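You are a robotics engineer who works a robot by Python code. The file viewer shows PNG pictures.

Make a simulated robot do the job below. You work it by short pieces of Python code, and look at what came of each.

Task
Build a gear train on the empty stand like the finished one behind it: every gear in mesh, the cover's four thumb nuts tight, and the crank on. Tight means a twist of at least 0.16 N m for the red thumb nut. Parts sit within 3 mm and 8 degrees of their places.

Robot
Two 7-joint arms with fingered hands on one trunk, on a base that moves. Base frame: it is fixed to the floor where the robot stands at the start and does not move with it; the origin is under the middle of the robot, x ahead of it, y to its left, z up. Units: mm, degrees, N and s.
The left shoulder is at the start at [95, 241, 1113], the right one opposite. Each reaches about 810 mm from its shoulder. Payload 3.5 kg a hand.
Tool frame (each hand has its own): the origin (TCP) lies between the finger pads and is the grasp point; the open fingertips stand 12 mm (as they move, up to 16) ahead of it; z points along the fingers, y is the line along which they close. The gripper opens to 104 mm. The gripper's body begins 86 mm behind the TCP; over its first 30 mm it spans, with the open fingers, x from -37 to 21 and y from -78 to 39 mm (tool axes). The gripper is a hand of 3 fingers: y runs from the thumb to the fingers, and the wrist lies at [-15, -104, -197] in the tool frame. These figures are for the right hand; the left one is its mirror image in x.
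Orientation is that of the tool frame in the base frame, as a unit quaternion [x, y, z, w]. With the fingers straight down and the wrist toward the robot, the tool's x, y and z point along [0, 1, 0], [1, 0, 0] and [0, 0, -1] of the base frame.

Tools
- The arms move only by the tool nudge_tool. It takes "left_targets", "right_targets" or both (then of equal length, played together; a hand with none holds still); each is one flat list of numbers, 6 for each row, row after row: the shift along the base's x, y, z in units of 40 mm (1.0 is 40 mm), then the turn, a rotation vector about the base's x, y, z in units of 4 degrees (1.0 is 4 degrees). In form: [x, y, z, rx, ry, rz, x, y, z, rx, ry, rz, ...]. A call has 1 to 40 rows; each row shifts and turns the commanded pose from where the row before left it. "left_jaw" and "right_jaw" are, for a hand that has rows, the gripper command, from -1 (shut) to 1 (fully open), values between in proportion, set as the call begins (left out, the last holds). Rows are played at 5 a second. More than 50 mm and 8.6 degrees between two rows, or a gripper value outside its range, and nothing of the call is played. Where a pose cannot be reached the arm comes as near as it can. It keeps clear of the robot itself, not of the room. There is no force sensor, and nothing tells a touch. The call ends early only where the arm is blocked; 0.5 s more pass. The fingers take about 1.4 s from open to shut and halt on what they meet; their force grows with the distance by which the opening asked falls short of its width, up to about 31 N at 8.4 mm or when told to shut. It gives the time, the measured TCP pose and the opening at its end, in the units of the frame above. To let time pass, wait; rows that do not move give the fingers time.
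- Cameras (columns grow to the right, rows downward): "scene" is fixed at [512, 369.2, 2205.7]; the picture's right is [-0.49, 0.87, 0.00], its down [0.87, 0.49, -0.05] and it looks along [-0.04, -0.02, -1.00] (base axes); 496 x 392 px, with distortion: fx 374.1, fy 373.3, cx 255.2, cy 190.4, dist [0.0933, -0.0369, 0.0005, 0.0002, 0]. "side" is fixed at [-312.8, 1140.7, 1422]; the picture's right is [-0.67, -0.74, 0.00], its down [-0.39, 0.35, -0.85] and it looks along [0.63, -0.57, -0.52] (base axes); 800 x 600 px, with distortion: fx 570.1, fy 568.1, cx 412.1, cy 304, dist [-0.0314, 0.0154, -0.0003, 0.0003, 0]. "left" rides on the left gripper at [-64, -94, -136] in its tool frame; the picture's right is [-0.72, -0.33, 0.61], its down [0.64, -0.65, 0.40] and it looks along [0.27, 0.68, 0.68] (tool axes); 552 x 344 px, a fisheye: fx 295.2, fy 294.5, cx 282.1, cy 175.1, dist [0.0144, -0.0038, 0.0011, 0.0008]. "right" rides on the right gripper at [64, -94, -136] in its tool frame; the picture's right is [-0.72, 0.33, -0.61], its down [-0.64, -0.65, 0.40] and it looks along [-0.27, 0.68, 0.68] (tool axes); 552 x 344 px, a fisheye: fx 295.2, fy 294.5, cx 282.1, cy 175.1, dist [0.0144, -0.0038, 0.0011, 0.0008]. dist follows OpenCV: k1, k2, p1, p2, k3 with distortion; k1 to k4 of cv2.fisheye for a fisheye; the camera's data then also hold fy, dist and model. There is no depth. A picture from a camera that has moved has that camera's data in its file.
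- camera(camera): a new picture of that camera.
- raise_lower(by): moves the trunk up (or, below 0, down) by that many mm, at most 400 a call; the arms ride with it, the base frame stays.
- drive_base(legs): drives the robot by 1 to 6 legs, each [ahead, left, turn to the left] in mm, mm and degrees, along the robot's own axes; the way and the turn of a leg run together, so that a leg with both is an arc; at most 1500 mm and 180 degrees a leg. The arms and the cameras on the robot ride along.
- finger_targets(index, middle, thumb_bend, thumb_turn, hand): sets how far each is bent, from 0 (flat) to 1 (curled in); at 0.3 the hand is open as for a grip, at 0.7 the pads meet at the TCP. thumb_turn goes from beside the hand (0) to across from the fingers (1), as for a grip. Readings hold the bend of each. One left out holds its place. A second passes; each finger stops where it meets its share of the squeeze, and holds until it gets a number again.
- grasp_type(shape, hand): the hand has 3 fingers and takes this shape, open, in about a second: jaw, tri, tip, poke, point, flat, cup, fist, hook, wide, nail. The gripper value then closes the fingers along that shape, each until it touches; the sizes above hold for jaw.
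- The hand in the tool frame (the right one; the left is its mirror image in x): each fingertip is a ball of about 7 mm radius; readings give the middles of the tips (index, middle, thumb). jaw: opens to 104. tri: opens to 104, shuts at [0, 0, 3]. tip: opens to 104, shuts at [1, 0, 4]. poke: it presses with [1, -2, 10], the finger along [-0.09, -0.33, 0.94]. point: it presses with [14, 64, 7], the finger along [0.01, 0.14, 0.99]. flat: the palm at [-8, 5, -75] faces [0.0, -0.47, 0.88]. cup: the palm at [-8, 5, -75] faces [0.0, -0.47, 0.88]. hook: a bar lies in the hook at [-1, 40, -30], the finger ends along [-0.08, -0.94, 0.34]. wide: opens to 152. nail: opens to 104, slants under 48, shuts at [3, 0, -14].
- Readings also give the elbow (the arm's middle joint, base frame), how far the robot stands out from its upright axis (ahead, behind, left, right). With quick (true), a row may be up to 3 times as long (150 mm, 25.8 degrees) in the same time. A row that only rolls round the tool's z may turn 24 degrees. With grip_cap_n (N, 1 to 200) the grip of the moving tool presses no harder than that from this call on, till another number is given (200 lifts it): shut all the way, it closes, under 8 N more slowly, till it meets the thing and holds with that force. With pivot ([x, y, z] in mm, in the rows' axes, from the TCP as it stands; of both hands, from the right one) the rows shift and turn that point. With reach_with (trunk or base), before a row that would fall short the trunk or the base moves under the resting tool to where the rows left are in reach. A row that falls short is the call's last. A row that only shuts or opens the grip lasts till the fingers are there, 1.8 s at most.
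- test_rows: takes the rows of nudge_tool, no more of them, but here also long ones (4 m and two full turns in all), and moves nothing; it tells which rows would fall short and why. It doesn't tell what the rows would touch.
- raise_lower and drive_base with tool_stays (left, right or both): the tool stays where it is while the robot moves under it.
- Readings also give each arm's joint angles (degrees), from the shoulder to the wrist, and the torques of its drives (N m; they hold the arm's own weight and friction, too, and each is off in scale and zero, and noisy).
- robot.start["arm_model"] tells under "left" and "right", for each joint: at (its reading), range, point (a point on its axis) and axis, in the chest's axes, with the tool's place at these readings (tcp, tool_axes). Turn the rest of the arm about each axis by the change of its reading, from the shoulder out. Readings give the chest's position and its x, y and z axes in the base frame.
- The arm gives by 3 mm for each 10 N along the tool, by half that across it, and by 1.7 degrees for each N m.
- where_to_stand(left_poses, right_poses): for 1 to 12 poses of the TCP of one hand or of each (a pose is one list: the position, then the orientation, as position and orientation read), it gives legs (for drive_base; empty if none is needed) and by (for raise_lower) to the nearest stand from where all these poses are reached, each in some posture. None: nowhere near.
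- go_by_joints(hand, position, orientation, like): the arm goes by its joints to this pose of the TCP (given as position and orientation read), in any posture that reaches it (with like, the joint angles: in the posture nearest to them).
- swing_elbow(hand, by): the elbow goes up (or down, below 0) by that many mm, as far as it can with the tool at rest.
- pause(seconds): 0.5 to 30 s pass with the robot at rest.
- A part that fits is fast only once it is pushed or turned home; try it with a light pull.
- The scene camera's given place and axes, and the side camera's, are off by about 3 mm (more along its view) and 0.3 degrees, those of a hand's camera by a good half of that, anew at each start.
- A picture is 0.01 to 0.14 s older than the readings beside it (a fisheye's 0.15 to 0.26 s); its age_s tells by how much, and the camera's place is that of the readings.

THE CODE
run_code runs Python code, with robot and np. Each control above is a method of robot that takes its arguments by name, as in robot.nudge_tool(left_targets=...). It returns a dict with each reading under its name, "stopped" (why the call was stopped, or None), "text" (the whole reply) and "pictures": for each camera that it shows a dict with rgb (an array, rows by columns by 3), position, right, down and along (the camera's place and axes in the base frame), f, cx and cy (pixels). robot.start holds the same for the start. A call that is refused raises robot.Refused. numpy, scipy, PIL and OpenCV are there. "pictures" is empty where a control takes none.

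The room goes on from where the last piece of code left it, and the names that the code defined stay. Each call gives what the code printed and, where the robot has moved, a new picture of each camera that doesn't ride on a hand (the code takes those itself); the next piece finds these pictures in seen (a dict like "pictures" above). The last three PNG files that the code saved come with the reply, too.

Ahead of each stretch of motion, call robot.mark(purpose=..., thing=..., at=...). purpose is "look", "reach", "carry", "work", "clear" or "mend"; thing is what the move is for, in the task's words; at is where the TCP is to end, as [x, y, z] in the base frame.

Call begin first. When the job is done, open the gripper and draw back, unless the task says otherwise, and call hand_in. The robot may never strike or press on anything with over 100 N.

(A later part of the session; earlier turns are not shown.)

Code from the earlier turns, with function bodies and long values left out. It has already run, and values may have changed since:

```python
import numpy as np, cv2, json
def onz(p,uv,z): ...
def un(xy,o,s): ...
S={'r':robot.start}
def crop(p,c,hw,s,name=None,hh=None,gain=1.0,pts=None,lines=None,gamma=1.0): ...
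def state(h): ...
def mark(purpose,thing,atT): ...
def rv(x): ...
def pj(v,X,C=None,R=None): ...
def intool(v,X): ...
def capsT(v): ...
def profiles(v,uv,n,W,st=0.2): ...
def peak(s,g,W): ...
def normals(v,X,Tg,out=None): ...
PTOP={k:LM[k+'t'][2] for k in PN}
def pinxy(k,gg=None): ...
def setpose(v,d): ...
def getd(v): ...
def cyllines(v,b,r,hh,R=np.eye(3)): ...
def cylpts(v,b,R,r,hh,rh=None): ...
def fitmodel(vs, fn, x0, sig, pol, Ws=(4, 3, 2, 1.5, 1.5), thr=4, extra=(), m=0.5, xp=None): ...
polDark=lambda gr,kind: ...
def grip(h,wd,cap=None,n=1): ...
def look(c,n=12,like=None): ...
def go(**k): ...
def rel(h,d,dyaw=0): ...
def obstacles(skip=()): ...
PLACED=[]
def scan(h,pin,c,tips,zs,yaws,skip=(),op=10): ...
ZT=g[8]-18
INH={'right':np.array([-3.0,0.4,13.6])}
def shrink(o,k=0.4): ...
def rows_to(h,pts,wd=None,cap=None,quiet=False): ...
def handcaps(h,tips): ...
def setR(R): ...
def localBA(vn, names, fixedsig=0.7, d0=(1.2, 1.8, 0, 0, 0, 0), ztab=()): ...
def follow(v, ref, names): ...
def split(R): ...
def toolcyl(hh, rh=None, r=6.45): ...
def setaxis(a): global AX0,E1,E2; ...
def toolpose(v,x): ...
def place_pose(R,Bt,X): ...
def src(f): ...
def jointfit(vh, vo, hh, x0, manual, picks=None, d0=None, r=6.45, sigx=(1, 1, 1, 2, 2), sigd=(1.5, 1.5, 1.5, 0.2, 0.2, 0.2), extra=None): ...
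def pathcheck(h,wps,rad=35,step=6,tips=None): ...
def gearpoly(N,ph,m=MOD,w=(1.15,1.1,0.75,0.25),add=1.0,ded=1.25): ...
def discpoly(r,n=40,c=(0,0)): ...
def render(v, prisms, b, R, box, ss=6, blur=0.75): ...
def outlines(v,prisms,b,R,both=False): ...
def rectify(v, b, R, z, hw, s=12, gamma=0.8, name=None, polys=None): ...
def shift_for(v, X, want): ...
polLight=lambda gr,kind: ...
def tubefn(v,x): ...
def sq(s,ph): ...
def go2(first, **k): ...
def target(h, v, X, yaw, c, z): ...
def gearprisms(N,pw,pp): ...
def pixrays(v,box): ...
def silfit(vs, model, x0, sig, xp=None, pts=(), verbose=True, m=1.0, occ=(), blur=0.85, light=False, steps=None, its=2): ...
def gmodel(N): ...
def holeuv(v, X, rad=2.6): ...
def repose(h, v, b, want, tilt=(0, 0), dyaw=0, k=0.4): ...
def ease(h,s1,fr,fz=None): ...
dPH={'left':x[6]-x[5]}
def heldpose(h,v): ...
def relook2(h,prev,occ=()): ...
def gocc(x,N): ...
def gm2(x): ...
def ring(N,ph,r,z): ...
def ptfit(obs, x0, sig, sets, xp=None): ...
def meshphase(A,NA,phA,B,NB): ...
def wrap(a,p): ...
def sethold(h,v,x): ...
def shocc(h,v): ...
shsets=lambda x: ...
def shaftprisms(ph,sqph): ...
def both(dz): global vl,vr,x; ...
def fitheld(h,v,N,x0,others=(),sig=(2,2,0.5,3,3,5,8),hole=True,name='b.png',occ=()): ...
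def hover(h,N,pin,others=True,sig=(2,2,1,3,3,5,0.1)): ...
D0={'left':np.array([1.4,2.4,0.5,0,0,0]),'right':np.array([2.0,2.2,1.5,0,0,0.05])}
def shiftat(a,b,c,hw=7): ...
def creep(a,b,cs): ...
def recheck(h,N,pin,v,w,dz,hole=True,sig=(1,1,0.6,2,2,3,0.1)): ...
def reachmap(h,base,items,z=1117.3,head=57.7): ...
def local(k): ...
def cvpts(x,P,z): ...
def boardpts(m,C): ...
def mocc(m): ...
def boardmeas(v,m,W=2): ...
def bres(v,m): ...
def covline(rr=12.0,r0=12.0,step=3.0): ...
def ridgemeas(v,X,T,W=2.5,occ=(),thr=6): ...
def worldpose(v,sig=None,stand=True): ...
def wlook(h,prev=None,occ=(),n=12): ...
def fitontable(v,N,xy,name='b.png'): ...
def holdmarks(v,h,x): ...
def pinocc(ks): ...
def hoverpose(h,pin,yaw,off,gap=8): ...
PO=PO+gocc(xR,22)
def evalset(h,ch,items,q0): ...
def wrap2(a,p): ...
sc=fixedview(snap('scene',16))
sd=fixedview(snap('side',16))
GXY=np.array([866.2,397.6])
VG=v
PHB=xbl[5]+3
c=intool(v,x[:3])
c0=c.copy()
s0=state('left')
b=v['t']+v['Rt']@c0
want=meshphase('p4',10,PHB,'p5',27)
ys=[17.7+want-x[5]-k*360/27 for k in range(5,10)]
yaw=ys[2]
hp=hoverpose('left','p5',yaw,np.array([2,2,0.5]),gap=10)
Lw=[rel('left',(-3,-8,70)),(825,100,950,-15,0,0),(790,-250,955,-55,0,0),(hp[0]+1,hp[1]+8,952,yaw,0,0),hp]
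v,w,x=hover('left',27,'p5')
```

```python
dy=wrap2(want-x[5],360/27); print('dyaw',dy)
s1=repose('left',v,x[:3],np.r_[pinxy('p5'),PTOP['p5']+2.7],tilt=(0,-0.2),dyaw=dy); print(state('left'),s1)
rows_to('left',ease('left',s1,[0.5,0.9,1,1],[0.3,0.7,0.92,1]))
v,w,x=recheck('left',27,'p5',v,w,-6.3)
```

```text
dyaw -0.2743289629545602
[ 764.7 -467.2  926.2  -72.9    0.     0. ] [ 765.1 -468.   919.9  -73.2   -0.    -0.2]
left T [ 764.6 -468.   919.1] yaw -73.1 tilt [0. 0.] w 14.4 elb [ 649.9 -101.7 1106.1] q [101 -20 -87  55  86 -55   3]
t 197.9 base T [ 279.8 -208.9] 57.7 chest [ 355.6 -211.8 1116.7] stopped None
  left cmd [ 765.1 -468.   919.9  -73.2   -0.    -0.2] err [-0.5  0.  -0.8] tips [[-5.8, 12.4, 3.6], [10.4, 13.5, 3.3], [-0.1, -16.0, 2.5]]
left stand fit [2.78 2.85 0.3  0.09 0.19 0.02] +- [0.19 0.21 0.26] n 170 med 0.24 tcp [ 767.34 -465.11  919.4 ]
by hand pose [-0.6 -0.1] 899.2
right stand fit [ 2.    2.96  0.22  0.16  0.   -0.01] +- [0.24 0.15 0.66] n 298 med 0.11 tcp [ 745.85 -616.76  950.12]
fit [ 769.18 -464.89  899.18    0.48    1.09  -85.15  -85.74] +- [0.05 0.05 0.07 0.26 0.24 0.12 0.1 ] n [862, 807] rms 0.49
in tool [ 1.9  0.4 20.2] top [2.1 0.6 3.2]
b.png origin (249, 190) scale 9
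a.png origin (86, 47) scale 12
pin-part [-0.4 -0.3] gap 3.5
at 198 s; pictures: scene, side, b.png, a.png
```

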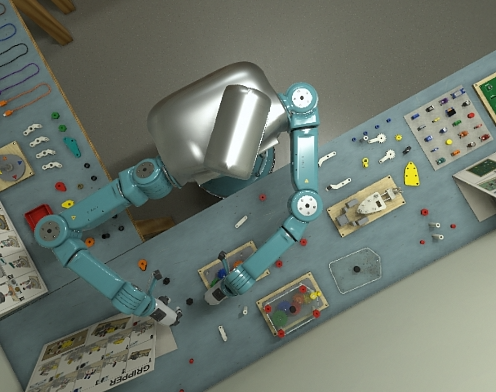

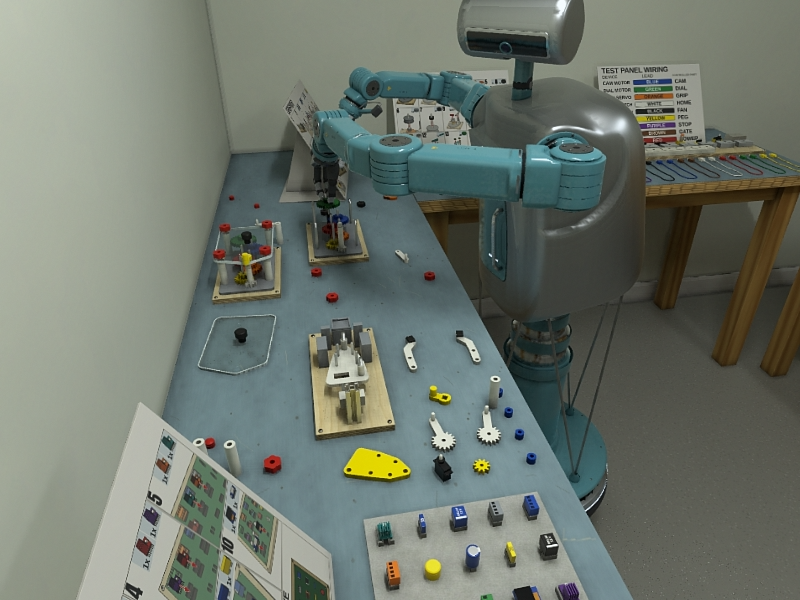

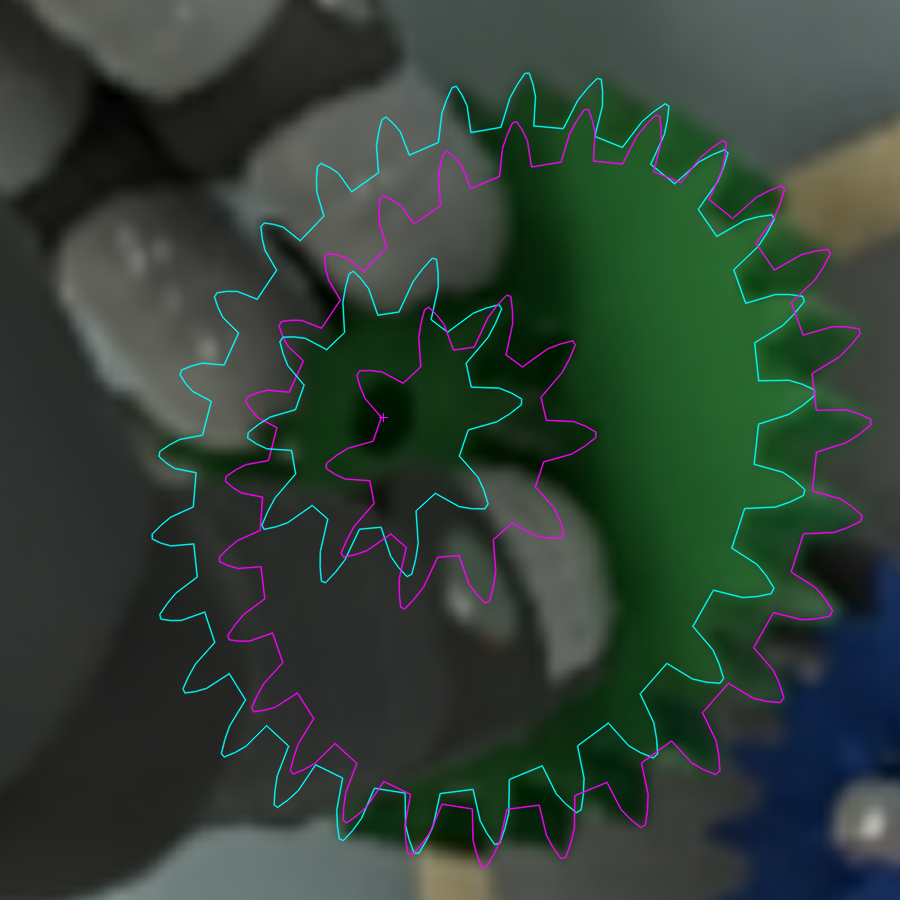

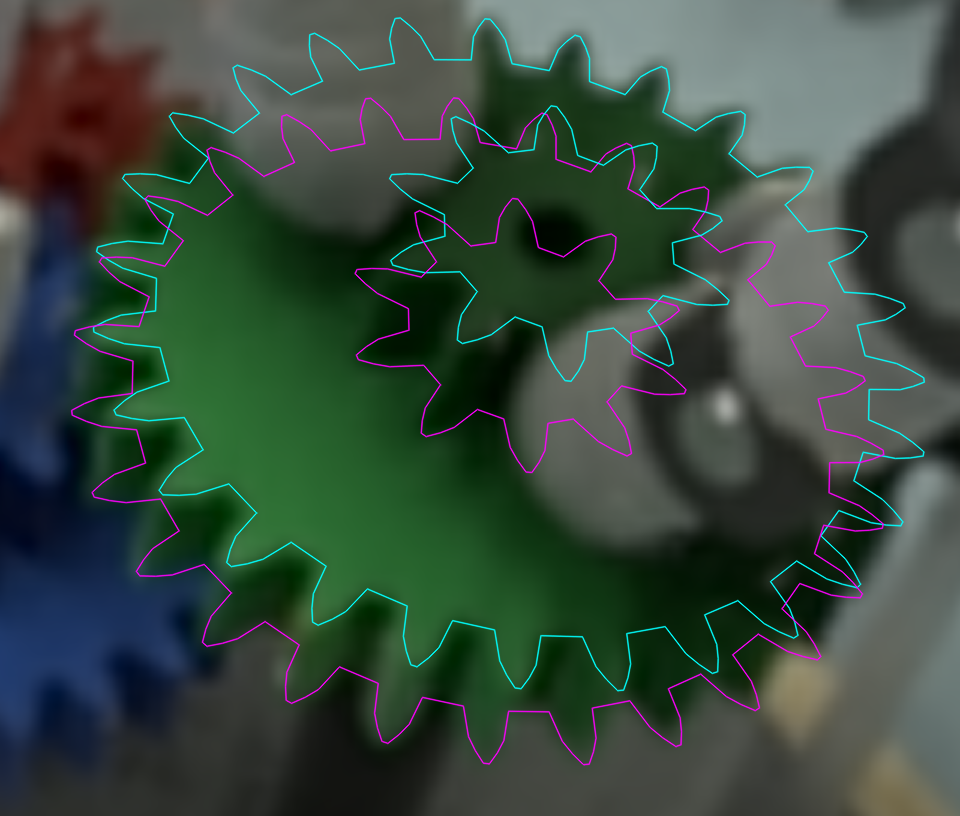

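```python
s0=state('left'); o=shrink(pinxy('p5')-x[:2])
rows_to('left',[s0+[o[0],o[1],-z,0,0,0] for z in (1.2,2.8,4.4,6.2,8.4,10.4,11.5)])
v,w,x=recheck('left',27,'p5',v,w,-11.5)
```

```text
left T [ 765.4 -467.4  907.6] yaw -73.4 tilt [ 0.1 -0. ] w 14.5 elb [ 646.7 -102.5 1102.2] q [100 -20 -88  55  85 -54   2]
t 199.8 base T [ 279.8 -208.9] 57.7 chest [ 355.6 -211.8 1116.7] stopped None
  left cmd [ 764.9 -468.2  908.4  -73.2   -0.    -0.2] err [ 0.5  0.7 -0.8] tips [[-5.8, 12.4, 3.6], [10.4, 13.5, 3.3], [-0.1, -16.0, 2.5]]
left stand fit [ 2.03  2.33 -0.95 -0.04  0.16 -0.13] +- [0.18 0.16 0.24] n 164 med 0.20 tcp [ 767.44 -465.1   906.65]
by hand pose [-0.5 -0.3] 886.4
right stand fit [2.1  2.83 0.15 0.19 0.   0.01] +- [0.25 0.15 0.67] n 275 med 0.11 tcp [ 745.95 -616.89  950.05]
fit [ 769.44 -465.    886.13    0.61    1.1   -85.62  -86.21] +- [0.06 0.06 0.09 0.28 0.25 0.13 0.1 ] n [917, 768] rms 0.50
in tool [ 2.   0.5 20.5] top [2.2 0.7 3.5]
b.png origin (249, 190) scale 9
a.png origin (83, 57) scale 12
pin-part [-0.6 -0.2] gap -9.5
at 200 s; pictures: scene, side, b.png, a.png
```

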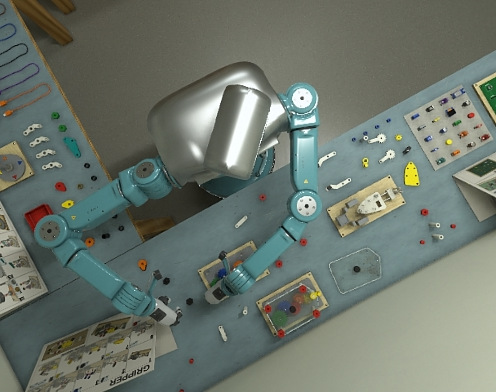

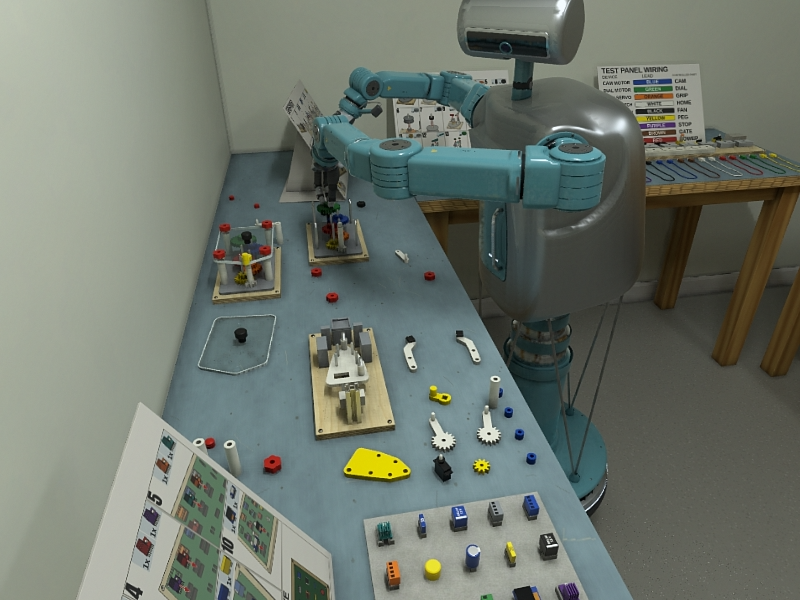

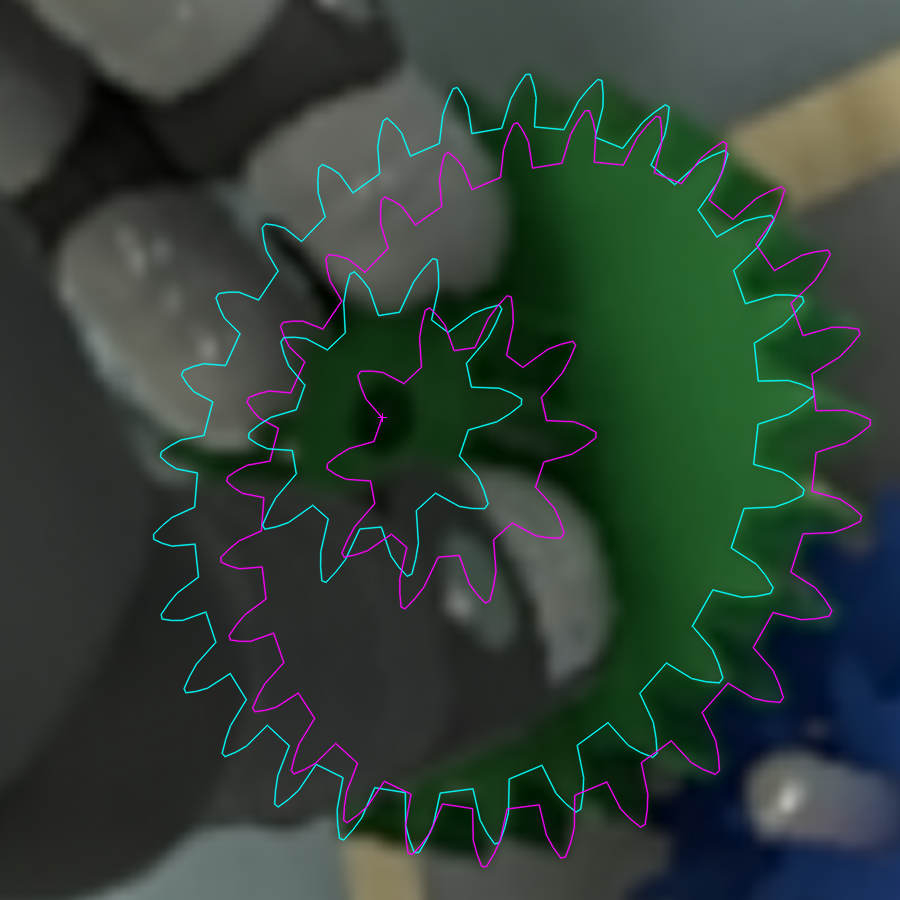

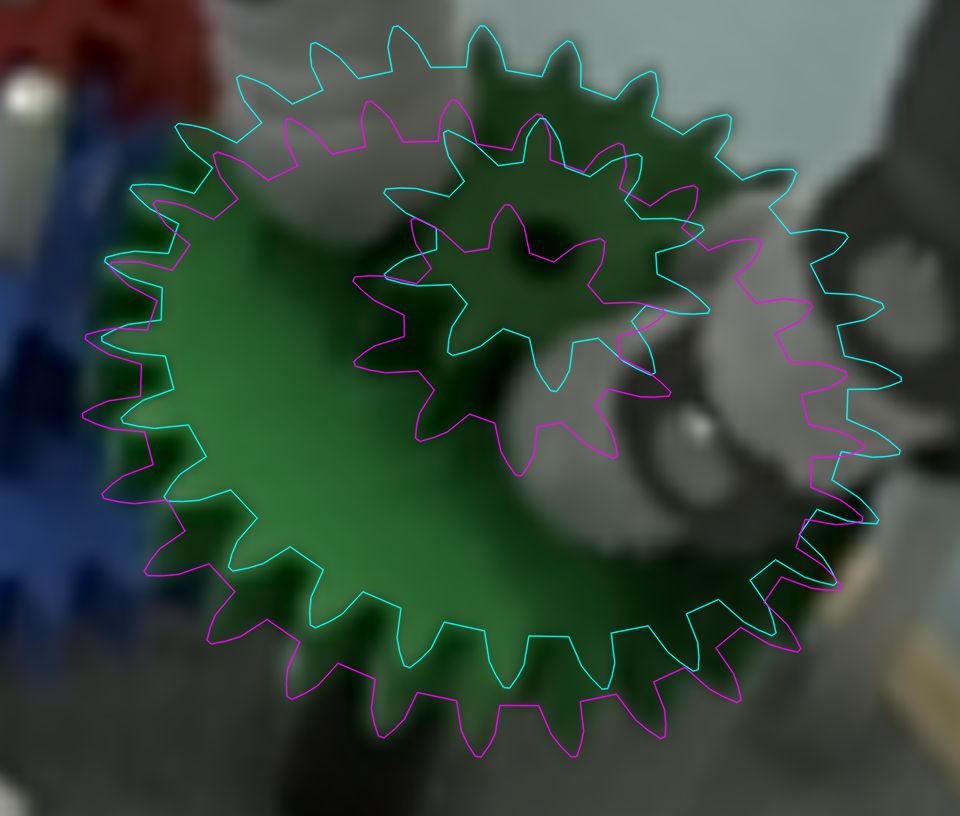

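```python
s0=state('left')
rows_to('left',[s0+[-0.25,0,-z,0,0,0] for z in (1.8,3.8,5.6,7.4,9.2,10.3)])
v,w,x=recheck('left',27,'p5',v,w,-10.3,hole=False)
```

```text
left T [ 765.3 -467.7  896.6] yaw -73.4 tilt [ 0.1 -0. ] w 14.9 elb [ 647.1 -102.8 1094.7] q [ 98 -20 -88  55  85 -53   2]
t 201.2 base T [ 279.8 -208.9] 57.7 chest [ 355.7 -211.8 1116.7] stopped None
  left cmd [ 764.7 -468.2  898.1  -73.2   -0.    -0.2] err [ 0.7  0.5 -1.5] tips [[-7.0, 12.5, 4.0], [10.3, 13.8, 3.2], [-1.2, -15.0, 3.1]]
left stand fit [ 2.22  2.62  1.29 -0.02  0.22 -0.11] +- [0.14 0.14 0.23] n 161 med 0.23 tcp [ 767.57 -465.08  897.89]
by hand pose [-0.7 -0.2] 877.4
right stand fit [ 1.95  2.8   0.52  0.13  0.02 -0.05] +- [0.28 0.16 0.69] n 253 med 0.10 tcp [ 745.75 -616.83  950.42]
fit [ 769.57 -465.09  877.4     1.29   -0.27  -85.45  -86.2 ] +- [0.06 0.06 0.09 0.29 0.28 0.13 0.1 ] n [924, 721] rms 0.54
in tool [ 2.   0.6 20.5] top [1.7 0.9 3.5]
b.png origin (249, 190) scale 9
a.png origin (81, 63) scale 12
pin-part [-0.8 -0.1] gap -18.3
at 201 s; pictures: scene, side, b.png, a.png
```

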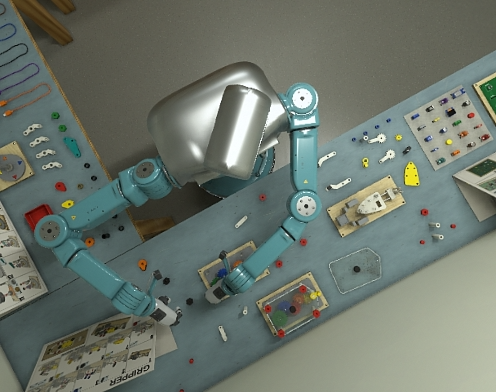

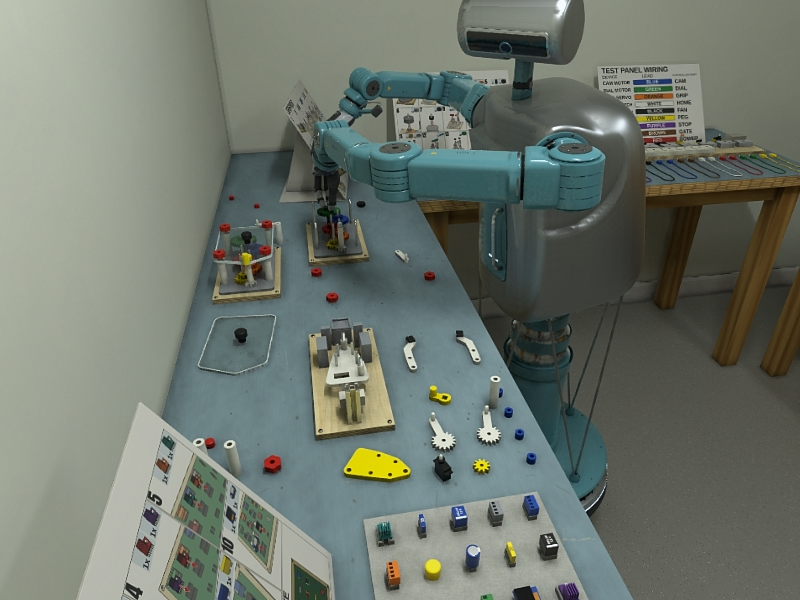

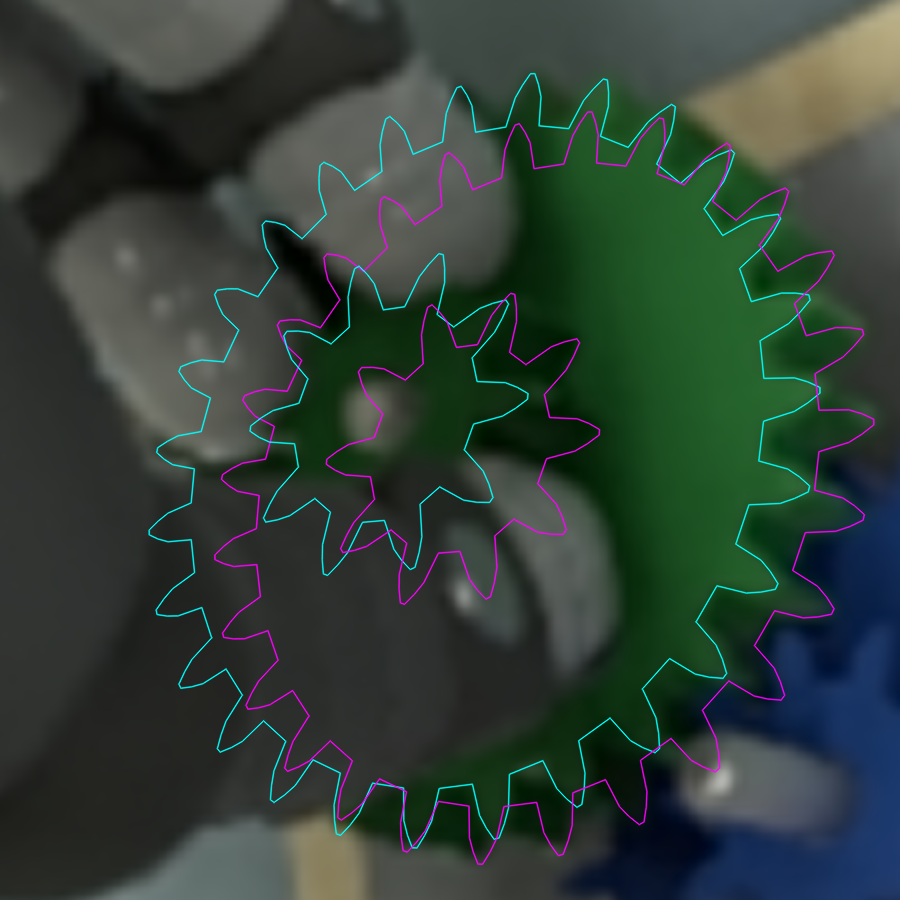

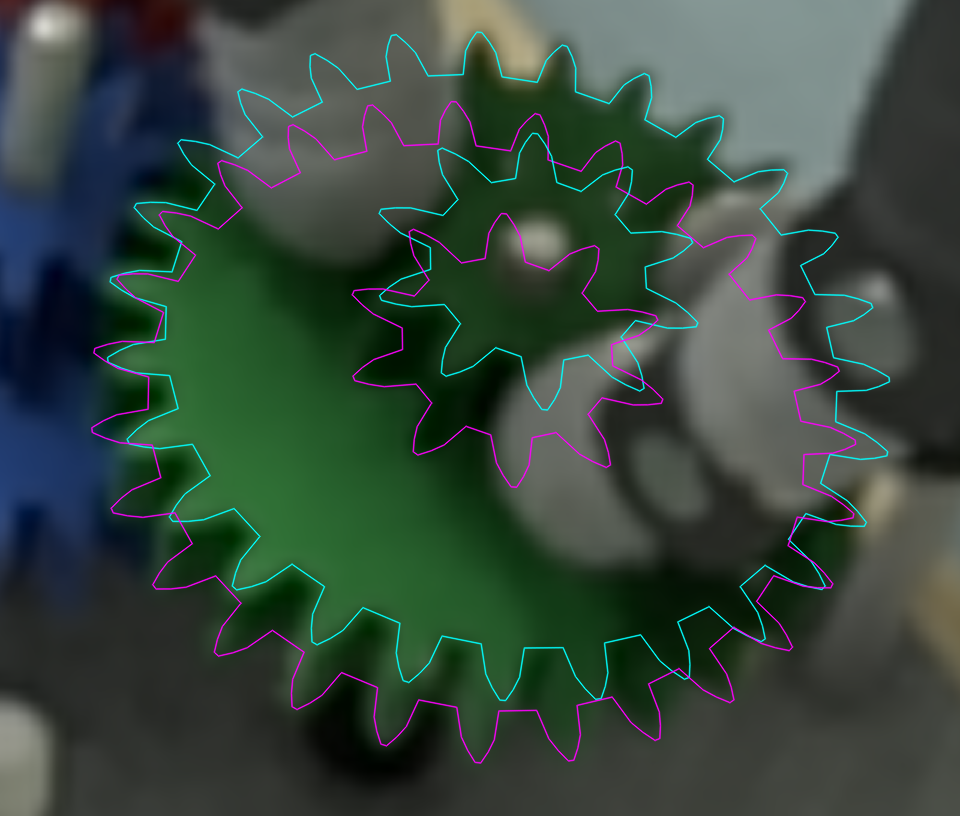

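```python
import io,contextlib
def reach(h,wps,rad=20):
    with contextlib.redirect_stdout(io.StringIO()): r=go(**{'L' if h=='left' else 'R':wps},rad=rad,test=True)
    t=r['text']; return 'ok' if 'every row is in reach' in t else t.split('\n')[0][:160]
for k in ('s3','s4'):
    for yaw in (-30,-50,-70,-90,-110):
        p=pinxy(k)-[2,2]; print('L',k,yaw,reach('left',[rel('left',(0,40,60)),(p[0],p[1]+20,965,yaw,0,0),(p[0],p[1],960,yaw,0,0),(p[0],p[1],885,yaw,0,0)]))
for k in ('s3','s4'):
    for yaw in (-30,0,20,40):
        p=pinxy(k)-[2,2]; print('R',k,yaw,reach('right',[(p[0]+20,p[1]-50,965,yaw/2,0,0),(p[0],p[1],960,yaw,0,0),(p[0],p[1],885,yaw,0,0)]))
```

```text
L s3 -30 left hand would fall short: row 8, 9 (row 8: joint 2 at its end (1 is at the shoulder); short by 21.0 mm and 6.0 degrees; no clear posture reaches the last pose
L s3 -50 left hand would fall short: row 6 (row 6: joint 2 at its end (1 is at the shoulder); short by 16.0 mm and 2.0 degrees; no clear posture reaches the last pose fr
L s3 -70 left hand would fall short: row 4, 5 (row 4: joint 2 at its end (1 is at the shoulder); short by 16.0 mm and 1.0 degrees; the last pose is in reach with the tru
L s3 -90 left hand would fall short: row 5 (row 5: joint 2 at its end (1 is at the shoulder); short by 30.0 mm and 4.0 degrees; no clear posture reaches the last pose fr
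L s3 -110 left hand would fall short: row 5, 6, 7, 8 (row 5: joint 2 at its end (1 is at the shoulder); short by 5.0 mm and 3.0 degrees; no clear posture reaches the last
L s4 -30 left hand would fall short: row 8, 9 (row 8: joint 2 at its end (1 is at the shoulder); short by 12.0 mm and 3.0 degrees; no clear posture reaches the last pose
L s4 -50 ok
L s4 -70 ok
L s4 -90 ok
L s4 -110 left hand would fall short: row 7, 8 (row 7: joint 2 at its end (1 is at the shoulder); short by 15.0 mm and 4.0 degrees; no clear posture reaches the last pose
R s3 -30 right hand would fall short: row 6, 7, 8, 9 (row 6: the arm would meet the other arm; short by 27.0 mm and 7.0 degrees; the last pose is in reach with the trunk
R s3 0 ok
R s3 20 ok
R s3 40 right hand would fall short: row 6 (row 6: joint 7 at its end (1 is at the shoulder); short by 10.0 mm and 4.0 degrees; another posture of the arm reaches the l
R s4 -30 ok
R s4 0 ok
R s4 20 ok
R s4 40 ok
at 201 s; pictures: scene, side
```

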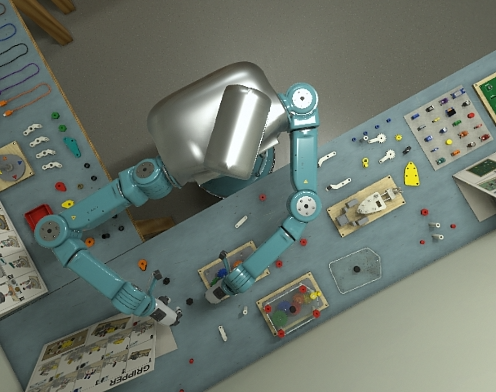

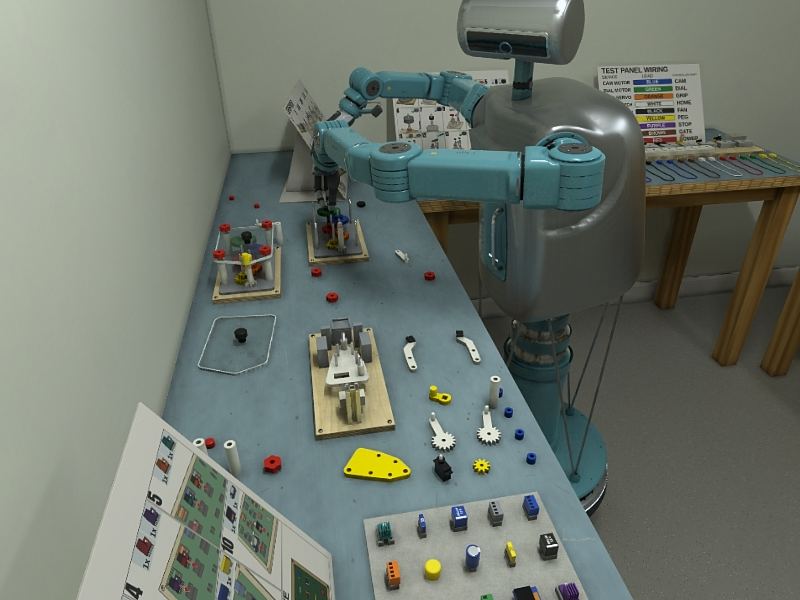

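```python
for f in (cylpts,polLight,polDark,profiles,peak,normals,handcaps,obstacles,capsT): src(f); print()
print('wall',onz(sc,un((560,1010),(404,159),11),ZT),onz(sc,un((1010,770),(404,159),11),ZT))
c=pj(sc,[893,-428,850])[0]; crop(sc['p'],c,20,20,'a.png')
c=pj(sd,[893,-428,850])[0]; crop(sd['p'],c,22,18,'b.png')
```

```text
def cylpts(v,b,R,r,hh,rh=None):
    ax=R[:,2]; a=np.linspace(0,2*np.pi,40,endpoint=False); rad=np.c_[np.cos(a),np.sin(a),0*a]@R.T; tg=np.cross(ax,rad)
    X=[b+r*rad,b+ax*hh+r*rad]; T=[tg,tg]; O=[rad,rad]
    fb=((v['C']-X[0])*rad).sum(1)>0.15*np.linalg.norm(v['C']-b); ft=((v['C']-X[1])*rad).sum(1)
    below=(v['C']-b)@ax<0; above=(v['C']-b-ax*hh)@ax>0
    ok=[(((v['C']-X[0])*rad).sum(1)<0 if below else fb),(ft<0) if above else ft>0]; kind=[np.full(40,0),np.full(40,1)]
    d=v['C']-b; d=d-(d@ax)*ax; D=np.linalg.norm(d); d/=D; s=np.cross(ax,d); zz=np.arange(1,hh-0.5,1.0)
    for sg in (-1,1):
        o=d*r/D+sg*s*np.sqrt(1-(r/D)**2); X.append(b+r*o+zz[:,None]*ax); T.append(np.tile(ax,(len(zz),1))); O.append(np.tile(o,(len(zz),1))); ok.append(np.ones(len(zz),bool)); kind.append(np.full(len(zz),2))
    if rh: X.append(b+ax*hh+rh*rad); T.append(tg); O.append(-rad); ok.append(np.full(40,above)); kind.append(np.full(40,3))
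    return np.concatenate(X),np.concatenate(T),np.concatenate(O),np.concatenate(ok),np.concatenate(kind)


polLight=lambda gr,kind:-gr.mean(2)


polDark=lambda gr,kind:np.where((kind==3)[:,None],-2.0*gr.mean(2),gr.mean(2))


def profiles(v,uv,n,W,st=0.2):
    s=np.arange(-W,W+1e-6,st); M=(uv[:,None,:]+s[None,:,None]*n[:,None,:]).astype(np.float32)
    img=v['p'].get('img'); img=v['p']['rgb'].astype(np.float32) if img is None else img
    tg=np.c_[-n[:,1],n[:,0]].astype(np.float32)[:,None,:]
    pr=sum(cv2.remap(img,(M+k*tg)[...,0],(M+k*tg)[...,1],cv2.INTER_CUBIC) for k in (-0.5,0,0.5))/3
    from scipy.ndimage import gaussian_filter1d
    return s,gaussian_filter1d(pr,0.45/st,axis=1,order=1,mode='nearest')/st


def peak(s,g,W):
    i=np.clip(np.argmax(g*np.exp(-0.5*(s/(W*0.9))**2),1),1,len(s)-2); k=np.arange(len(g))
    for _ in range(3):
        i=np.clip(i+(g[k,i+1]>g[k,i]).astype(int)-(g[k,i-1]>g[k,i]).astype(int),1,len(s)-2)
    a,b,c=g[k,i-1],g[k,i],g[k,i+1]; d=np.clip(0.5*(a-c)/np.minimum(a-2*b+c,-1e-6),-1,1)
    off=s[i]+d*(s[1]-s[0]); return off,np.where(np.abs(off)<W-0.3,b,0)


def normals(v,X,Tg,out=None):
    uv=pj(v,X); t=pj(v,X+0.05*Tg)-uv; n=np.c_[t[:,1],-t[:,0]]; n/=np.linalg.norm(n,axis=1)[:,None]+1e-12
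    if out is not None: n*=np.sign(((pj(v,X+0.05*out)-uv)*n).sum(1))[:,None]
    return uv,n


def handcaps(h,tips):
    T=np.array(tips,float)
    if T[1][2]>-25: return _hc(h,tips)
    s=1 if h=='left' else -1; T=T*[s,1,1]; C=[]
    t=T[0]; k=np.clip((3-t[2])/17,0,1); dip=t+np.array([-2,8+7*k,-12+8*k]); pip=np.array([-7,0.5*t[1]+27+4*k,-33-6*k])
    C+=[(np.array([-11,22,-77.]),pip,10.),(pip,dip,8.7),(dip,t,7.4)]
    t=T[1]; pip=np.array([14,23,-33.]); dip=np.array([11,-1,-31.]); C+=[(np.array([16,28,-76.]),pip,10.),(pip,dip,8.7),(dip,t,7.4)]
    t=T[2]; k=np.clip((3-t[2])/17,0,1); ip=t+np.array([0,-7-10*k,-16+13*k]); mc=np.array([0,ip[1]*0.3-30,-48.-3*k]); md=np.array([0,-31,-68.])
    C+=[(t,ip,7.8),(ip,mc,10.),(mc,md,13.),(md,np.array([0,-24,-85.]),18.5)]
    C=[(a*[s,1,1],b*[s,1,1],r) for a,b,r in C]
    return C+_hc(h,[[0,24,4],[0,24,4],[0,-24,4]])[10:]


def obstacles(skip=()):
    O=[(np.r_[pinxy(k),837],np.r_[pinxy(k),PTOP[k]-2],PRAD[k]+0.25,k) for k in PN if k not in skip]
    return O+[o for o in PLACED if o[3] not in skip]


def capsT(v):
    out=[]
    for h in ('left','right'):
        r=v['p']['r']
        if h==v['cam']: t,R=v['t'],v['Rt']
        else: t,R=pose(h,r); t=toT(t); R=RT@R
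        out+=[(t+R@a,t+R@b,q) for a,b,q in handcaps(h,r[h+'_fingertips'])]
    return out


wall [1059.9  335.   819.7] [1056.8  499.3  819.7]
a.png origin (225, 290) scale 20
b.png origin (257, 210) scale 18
at 201 s; pictures: a.png, b.png
```

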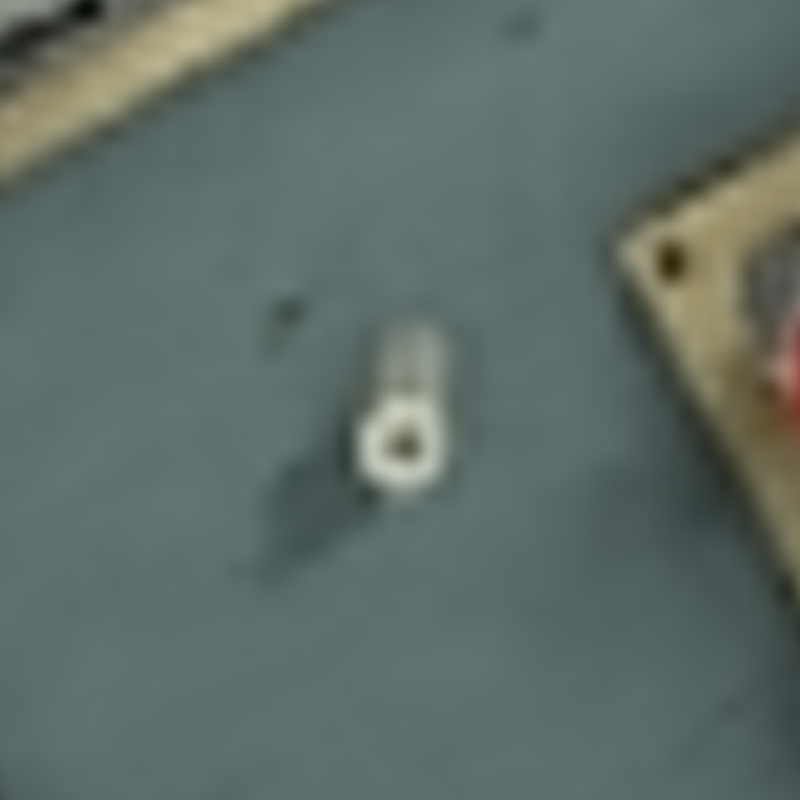

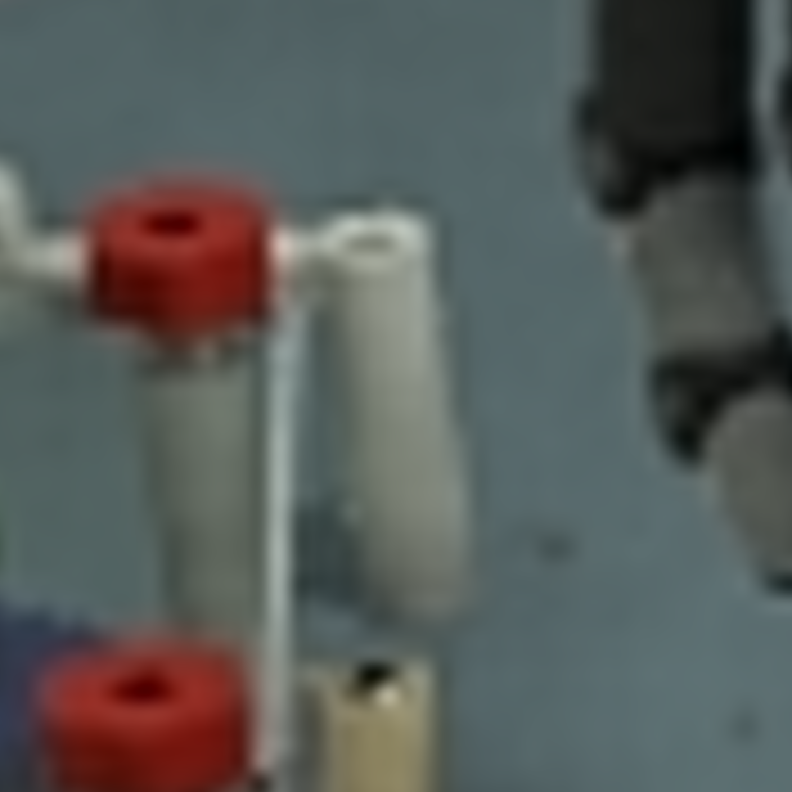

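```python
SA=onz(sc,un((403,443),(225,290),20),ZT+55); print(SA,onz(sd,un((376,241),(257,210),18),ZT+55))
# correct VG with green's known place
d=getd(VG); print(d); setpose(VG,d+np.r_[GXY-np.array([868.15,397.76]),0,0,0,0])
for nm,uv in (('C',(293,306)),('D',(249,84))): print(nm,onz(VG,un(uv,(330,10),6),ZT+55))
print('nutD',onz(VG,un((597,856),(330,10),6),ZT+12))
def polS(gr,kind):
    L=gr.mean(2); warm=gr[...,0]-gr[...,2]
    return np.where((kind==3)[:,None],-L,np.where((kind==1)[:,None],-L,-(L*0.7+warm)))
def slvpts(v,x,rh=3.1):
    X,T,O,ok,kind=cylpts(v,x[:3],rv([x[3],x[4],0]),x[5],55,rh); ok=ok|(kind==1)
    return X,T,O,ok,kind
for rh in (2.8,3.1,3.4):
    x,sd_,ms,q=fitmodel([VG],lambda v,x:slvpts(v,x,rh),np.r_[938,305.7,ZT,0,0,7.5],[3,3,0.05,0.05,0.05,1],polS); 
    v_,i,qq,n=ms[0]; X,T,O,ok,kind=slvpts(VG,x,rh); e=((qq-pj(VG,X[i]))*n).sum(1); print(rh,np.round(x,2),q,[(k,round(float(np.median(e[kind[i]==k])),2),int((kind[i]==k).sum())) for k in range(4) if (kind[i]==k).any()])
crop(VG['p'],pj(VG,x[:3]+[0,0,27])[0],40,11,'a.png',lines=cyllines(VG,x[:3],x[5],55),pts=qq)
Lw=[rel('left',(0,3,55)),(800,-300,958,-55,0,0),(900,100,950,5,0,0),(976,291,940,33,0,0),(977.5,292.5,906,33,0,0)]
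Rw=[(800,-570,952,10,0,0),(885,-440,945,10,0,0),(891,-429,935,10,0,0),(891,-429,906,10,0,0)]
go(L=Lw,R=Rw,rad=20,test=True)
```

```text
[ 893.5 -428.2  874.7] [ 893.5 -424.3  874.7]
[1.4 2.4 0.5 0.  0.  0. ]
C [938.8 304.5 874.7]
D [980.  293.8 874.7]
nutD [889.  304.4 831.7]
2.8 [938.8 304.6 819.7   0.   -0.    7.4] (191, 0.19) [(0, -0.51, 12), (1, 0.11, 40), (2, -0.02, 99), (3, -0.62, 40)]
3.1 [938.8 304.6 819.7   0.   -0.    7.4] (191, 0.19) [(0, -0.5, 12), (1, 0.1, 40), (2, -0.02, 99), (3, -0.3, 40)]
3.4 [938.8 304.6 819.7  -0.   -0.    7.4] (191, 0.12) [(0, -0.51, 12), (1, 0.1, 40), (2, -0.02, 99), (3, 0.08, 40)]
a.png origin (354, 48) scale 11
23 rows: every row is in reach
left fingertips at the last pose, as now bent (base frame): [[282.0, 996.0, 900.0], [264.0, 996.0, 901.0], [277.0, 968.0, 901.0]]
right fingertips at the last pose, as now bent (base frame): [[840.0, 545.0, 901.0], [857.0, 537.0, 901.0], [831.0, 504.0, 902.0]]
at 201 s; pictures: scene, side, a.png
```

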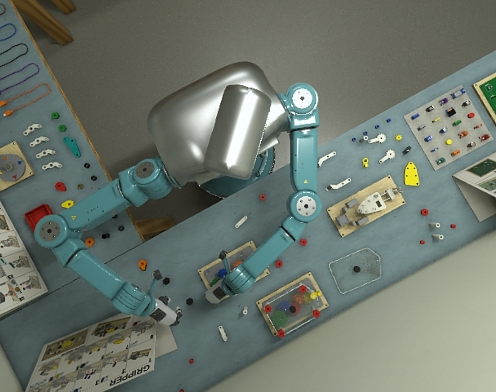

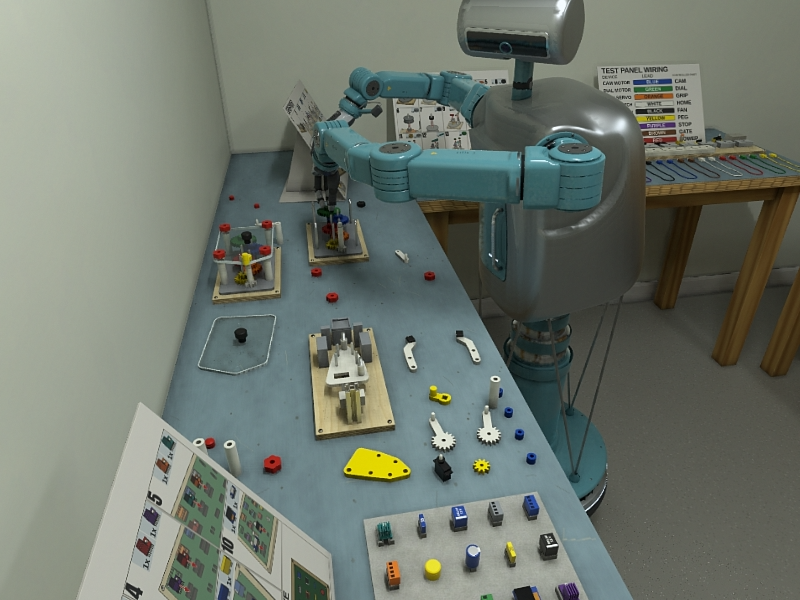

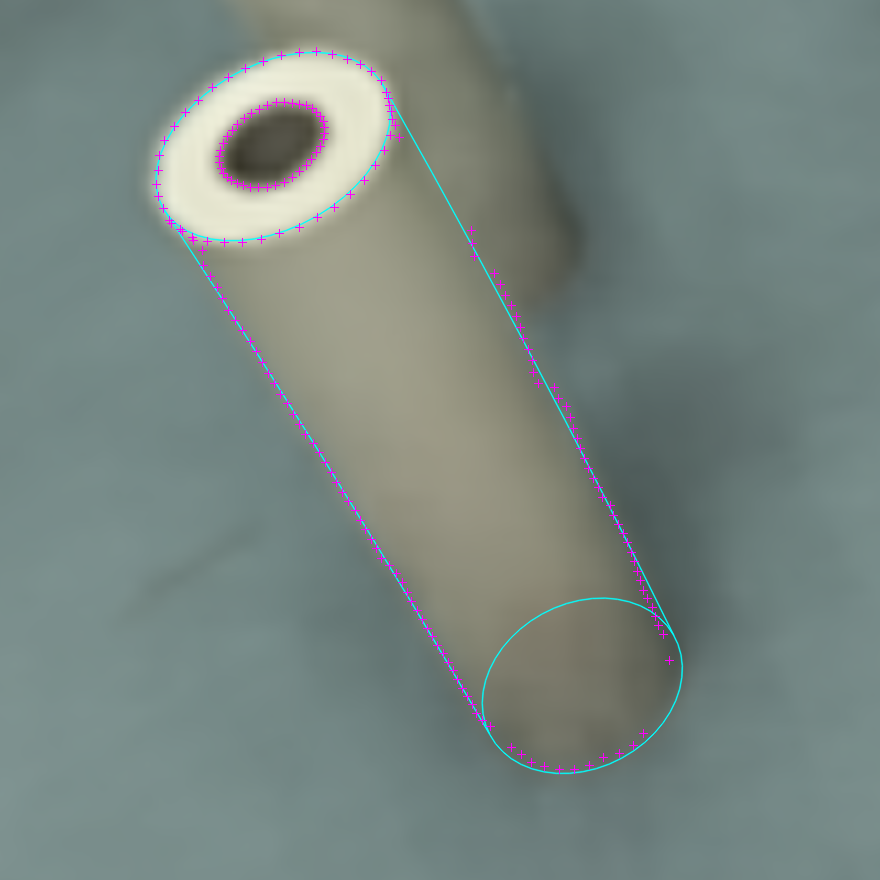

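```python
s0=state('left'); rows_to('left',[s0+[-0.2,0,-1.1,0,0,0],s0+[-0.3,0,-2.0,0,0,0]],quiet=True)
mark('clear','green gear',rel('left',(0,3,55)))
grip('left',27.5)
PO.append((np.r_[pinxy('p5'),877.7],np.r_[pinxy('p5'),878.7],31)); PLACED.append((np.r_[pinxy('p5'),878.],np.r_[pinxy('p5'),879.],12,'p5'))
vr=relook2('right',w,PO)
oc=[]
x=silfit([vr],gmodel(27),np.r_[pinxy('p5'),873.7,0,0,-85.5,-85.5],[0.4,0.4,2,0.5,0.5,4,0.1],occ=oc)
pr_,b,R=gmodel(27)(x); crop(vr['p'],pj(vr,b)[0],60,8,'a.png',hh=55,gamma=0.7,lines=outlines(vr,pr_,b,R,True))
```

```text
left T [ 765.5 -468.9  894.3] yaw -73.5 tilt [0. 0.] w 27.2 elb [ 649.7 -101.4 1094.5] q [ 98 -20 -89  55  84 -53   2]
t 203.6 base T [ 279.8 -208.9] 57.7 chest [ 355.6 -211.8 1116.7] stopped None
tips [[-6.3, 21.0, 3.5], [10.8, 20.6, 3.8], [-0.2, -21.9, 2.2]] bend [0.59, 0.6, 0.6, 1.0]
right stand fit [ 1.91  2.81  0.58  0.12  0.03 -0.04] +- [0.28 0.17 0.74] n 251 med 0.11 tcp [ 745.71 -616.82  950.58]
fit [ 768.93 -465.1   873.88   -0.2     0.48  -85.54  -85.5 ] +- [0.19 0.18 0.29 0.34 0.31 0.19 0.1 ] n [755] rms 0.47
a.png origin (59, 45) scale 8
at 204 s; pictures: scene, side, a.png
```

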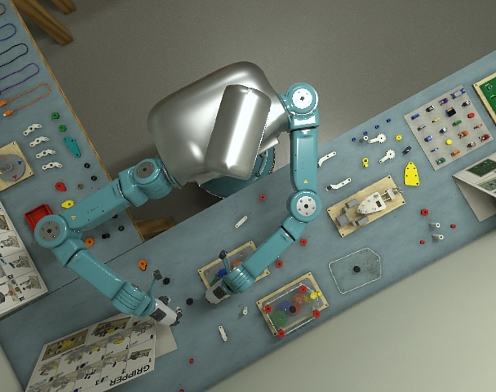

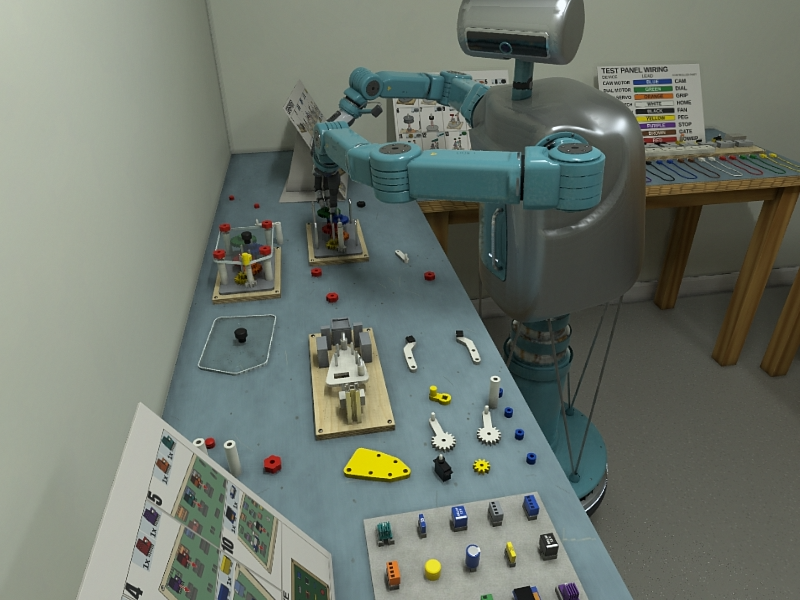

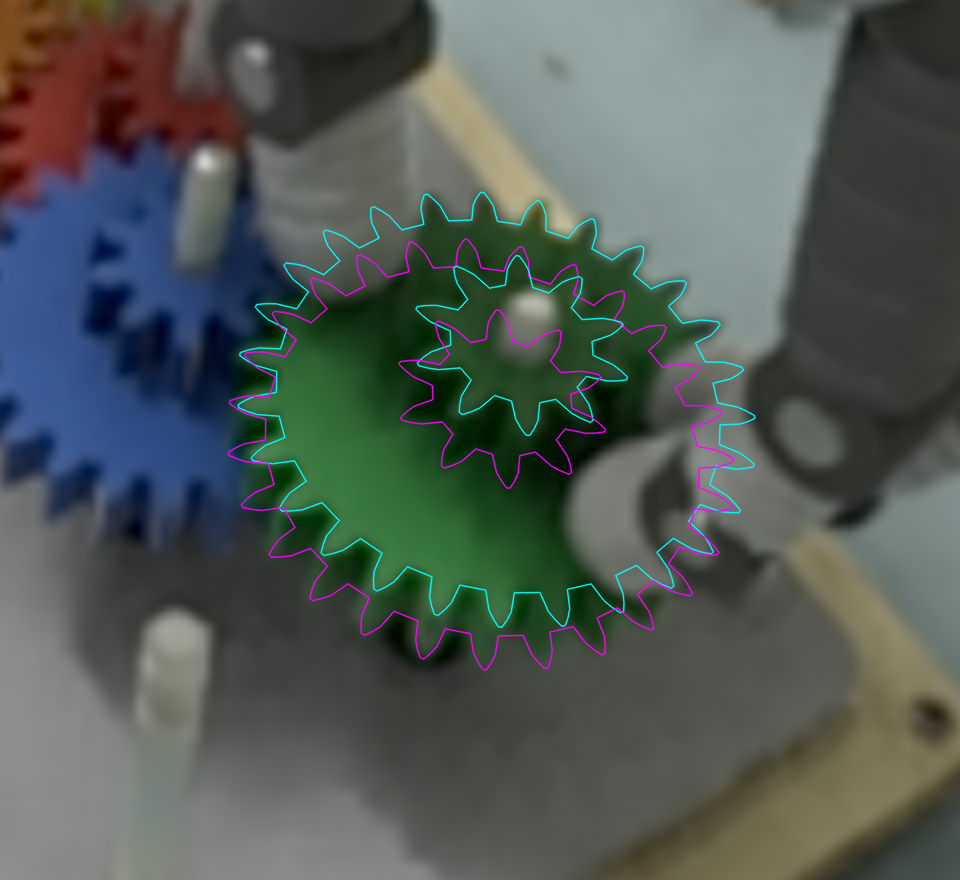

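```python
Lw=[rel('left',(0,1,55)),(800,-300,958,-55,0,0),(900,100,950,5,0,0),(976,291,940,33,0,0),(978,291,906,33,0,0)]
Rw=[(800,-570,952,10,0,0),(885,-440,945,10,0,0),(891,-429,935,10,0,0),(891,-429,906,10,0,0)]
mark('reach','white sleeves',(979,294,862))
go(L=Lw,R=Rw,rad=20,rw=29.5,ra=3)
vl=look('left'); setpose(vl,D0['left']); vr=wlook('right')
RS=7.45; RH=3.35
def slvfn(v,x): return slvpts(v,np.r_[x[:5],RS],RH)
def slvtable(v,xy,name,occ=()):
    X=onz(v,holeuv(v,np.r_[xy,ZT+55],3.35),ZT+55); print('hole',X)
    x,sd_,ms,q=fitmodel([v],slvfn,np.r_[X[:2],ZT,0,0],[3,3,1.0,0.05,0.05],polS,extra=occ); print(np.round(x,2),q,'in tool: top',intool(v,x[:3]+[0,0,55]))
    crop(v['p'],pj(v,x[:3]+[0,0,40])[0],55,8,name,lines=cyllines(v,x[:3],RS,55),pts=ms[0][2],gamma=0.8); return x
xA=slvtable(vr,SA[:2],'a.png'); xD=slvtable(vl,np.array([980,294.3]),'b.png')
```

```text
left T [978.5 292.3 905.2] yaw 32.6 tilt [0.1 0.1] w 27.0 elb [ 605.5  227.4 1108.1] q [102  47 -91  49  68 -59  41]
right T [ 891.  -429.1  904.1] yaw 9.9 tilt [0.1 0. ] w 29.5 elb [ 592.8 -655.9 1154. ] q [ 116   47 -111  100 -112   52 -126]
t 208.5 base T [ 279.8 -208.9] 57.7 chest [ 355.8 -211.9 1116.5] stopped None
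  left cmd [978. 291. 906.  33.   0.   0.] err [ 0.5  1.3 -0.8] tips [[-6.3, 21.0, 3.5], [10.8, 20.6, 3.8], [-0.2, -21.9, 2.2]]
  right cmd [ 891. -429.  906.   10.    0.    0.] err [ 0.  -0.1 -1.9] tips [[6.4, 22.2, 4.4], [-11.2, 21.3, 3.9], [0.1, -22.9, 3.4]]
  > left joints allow a turn about the tool's z of: [40.0, -40.0]
  > right joints allow a turn about the tool's z of: [130.0, -20.0]
right world fit [1.94 2.54 0.54 0.07 0.13 0.07] +- [0.1  0.09 0.26] n 135 197 0 tcp [ 892.98 -426.52  904.64]
hole [ 893.9 -428.2  874.7]
[ 894.  -428.4  819.7   -0.    -0. ] (175, 0.08) in tool: top [-2.1  0.7 29.9]
a.png origin (184, 192) scale 8
hole [982.1 293.3 874.7]
[982.1 292.9 820.3  -0.   -0. ] (192, 0.2) in tool: top [-2.8  0.9 30.4]
b.png origin (275, 191) scale 8
at 209 s; pictures: scene, side, a.png, b.png
```

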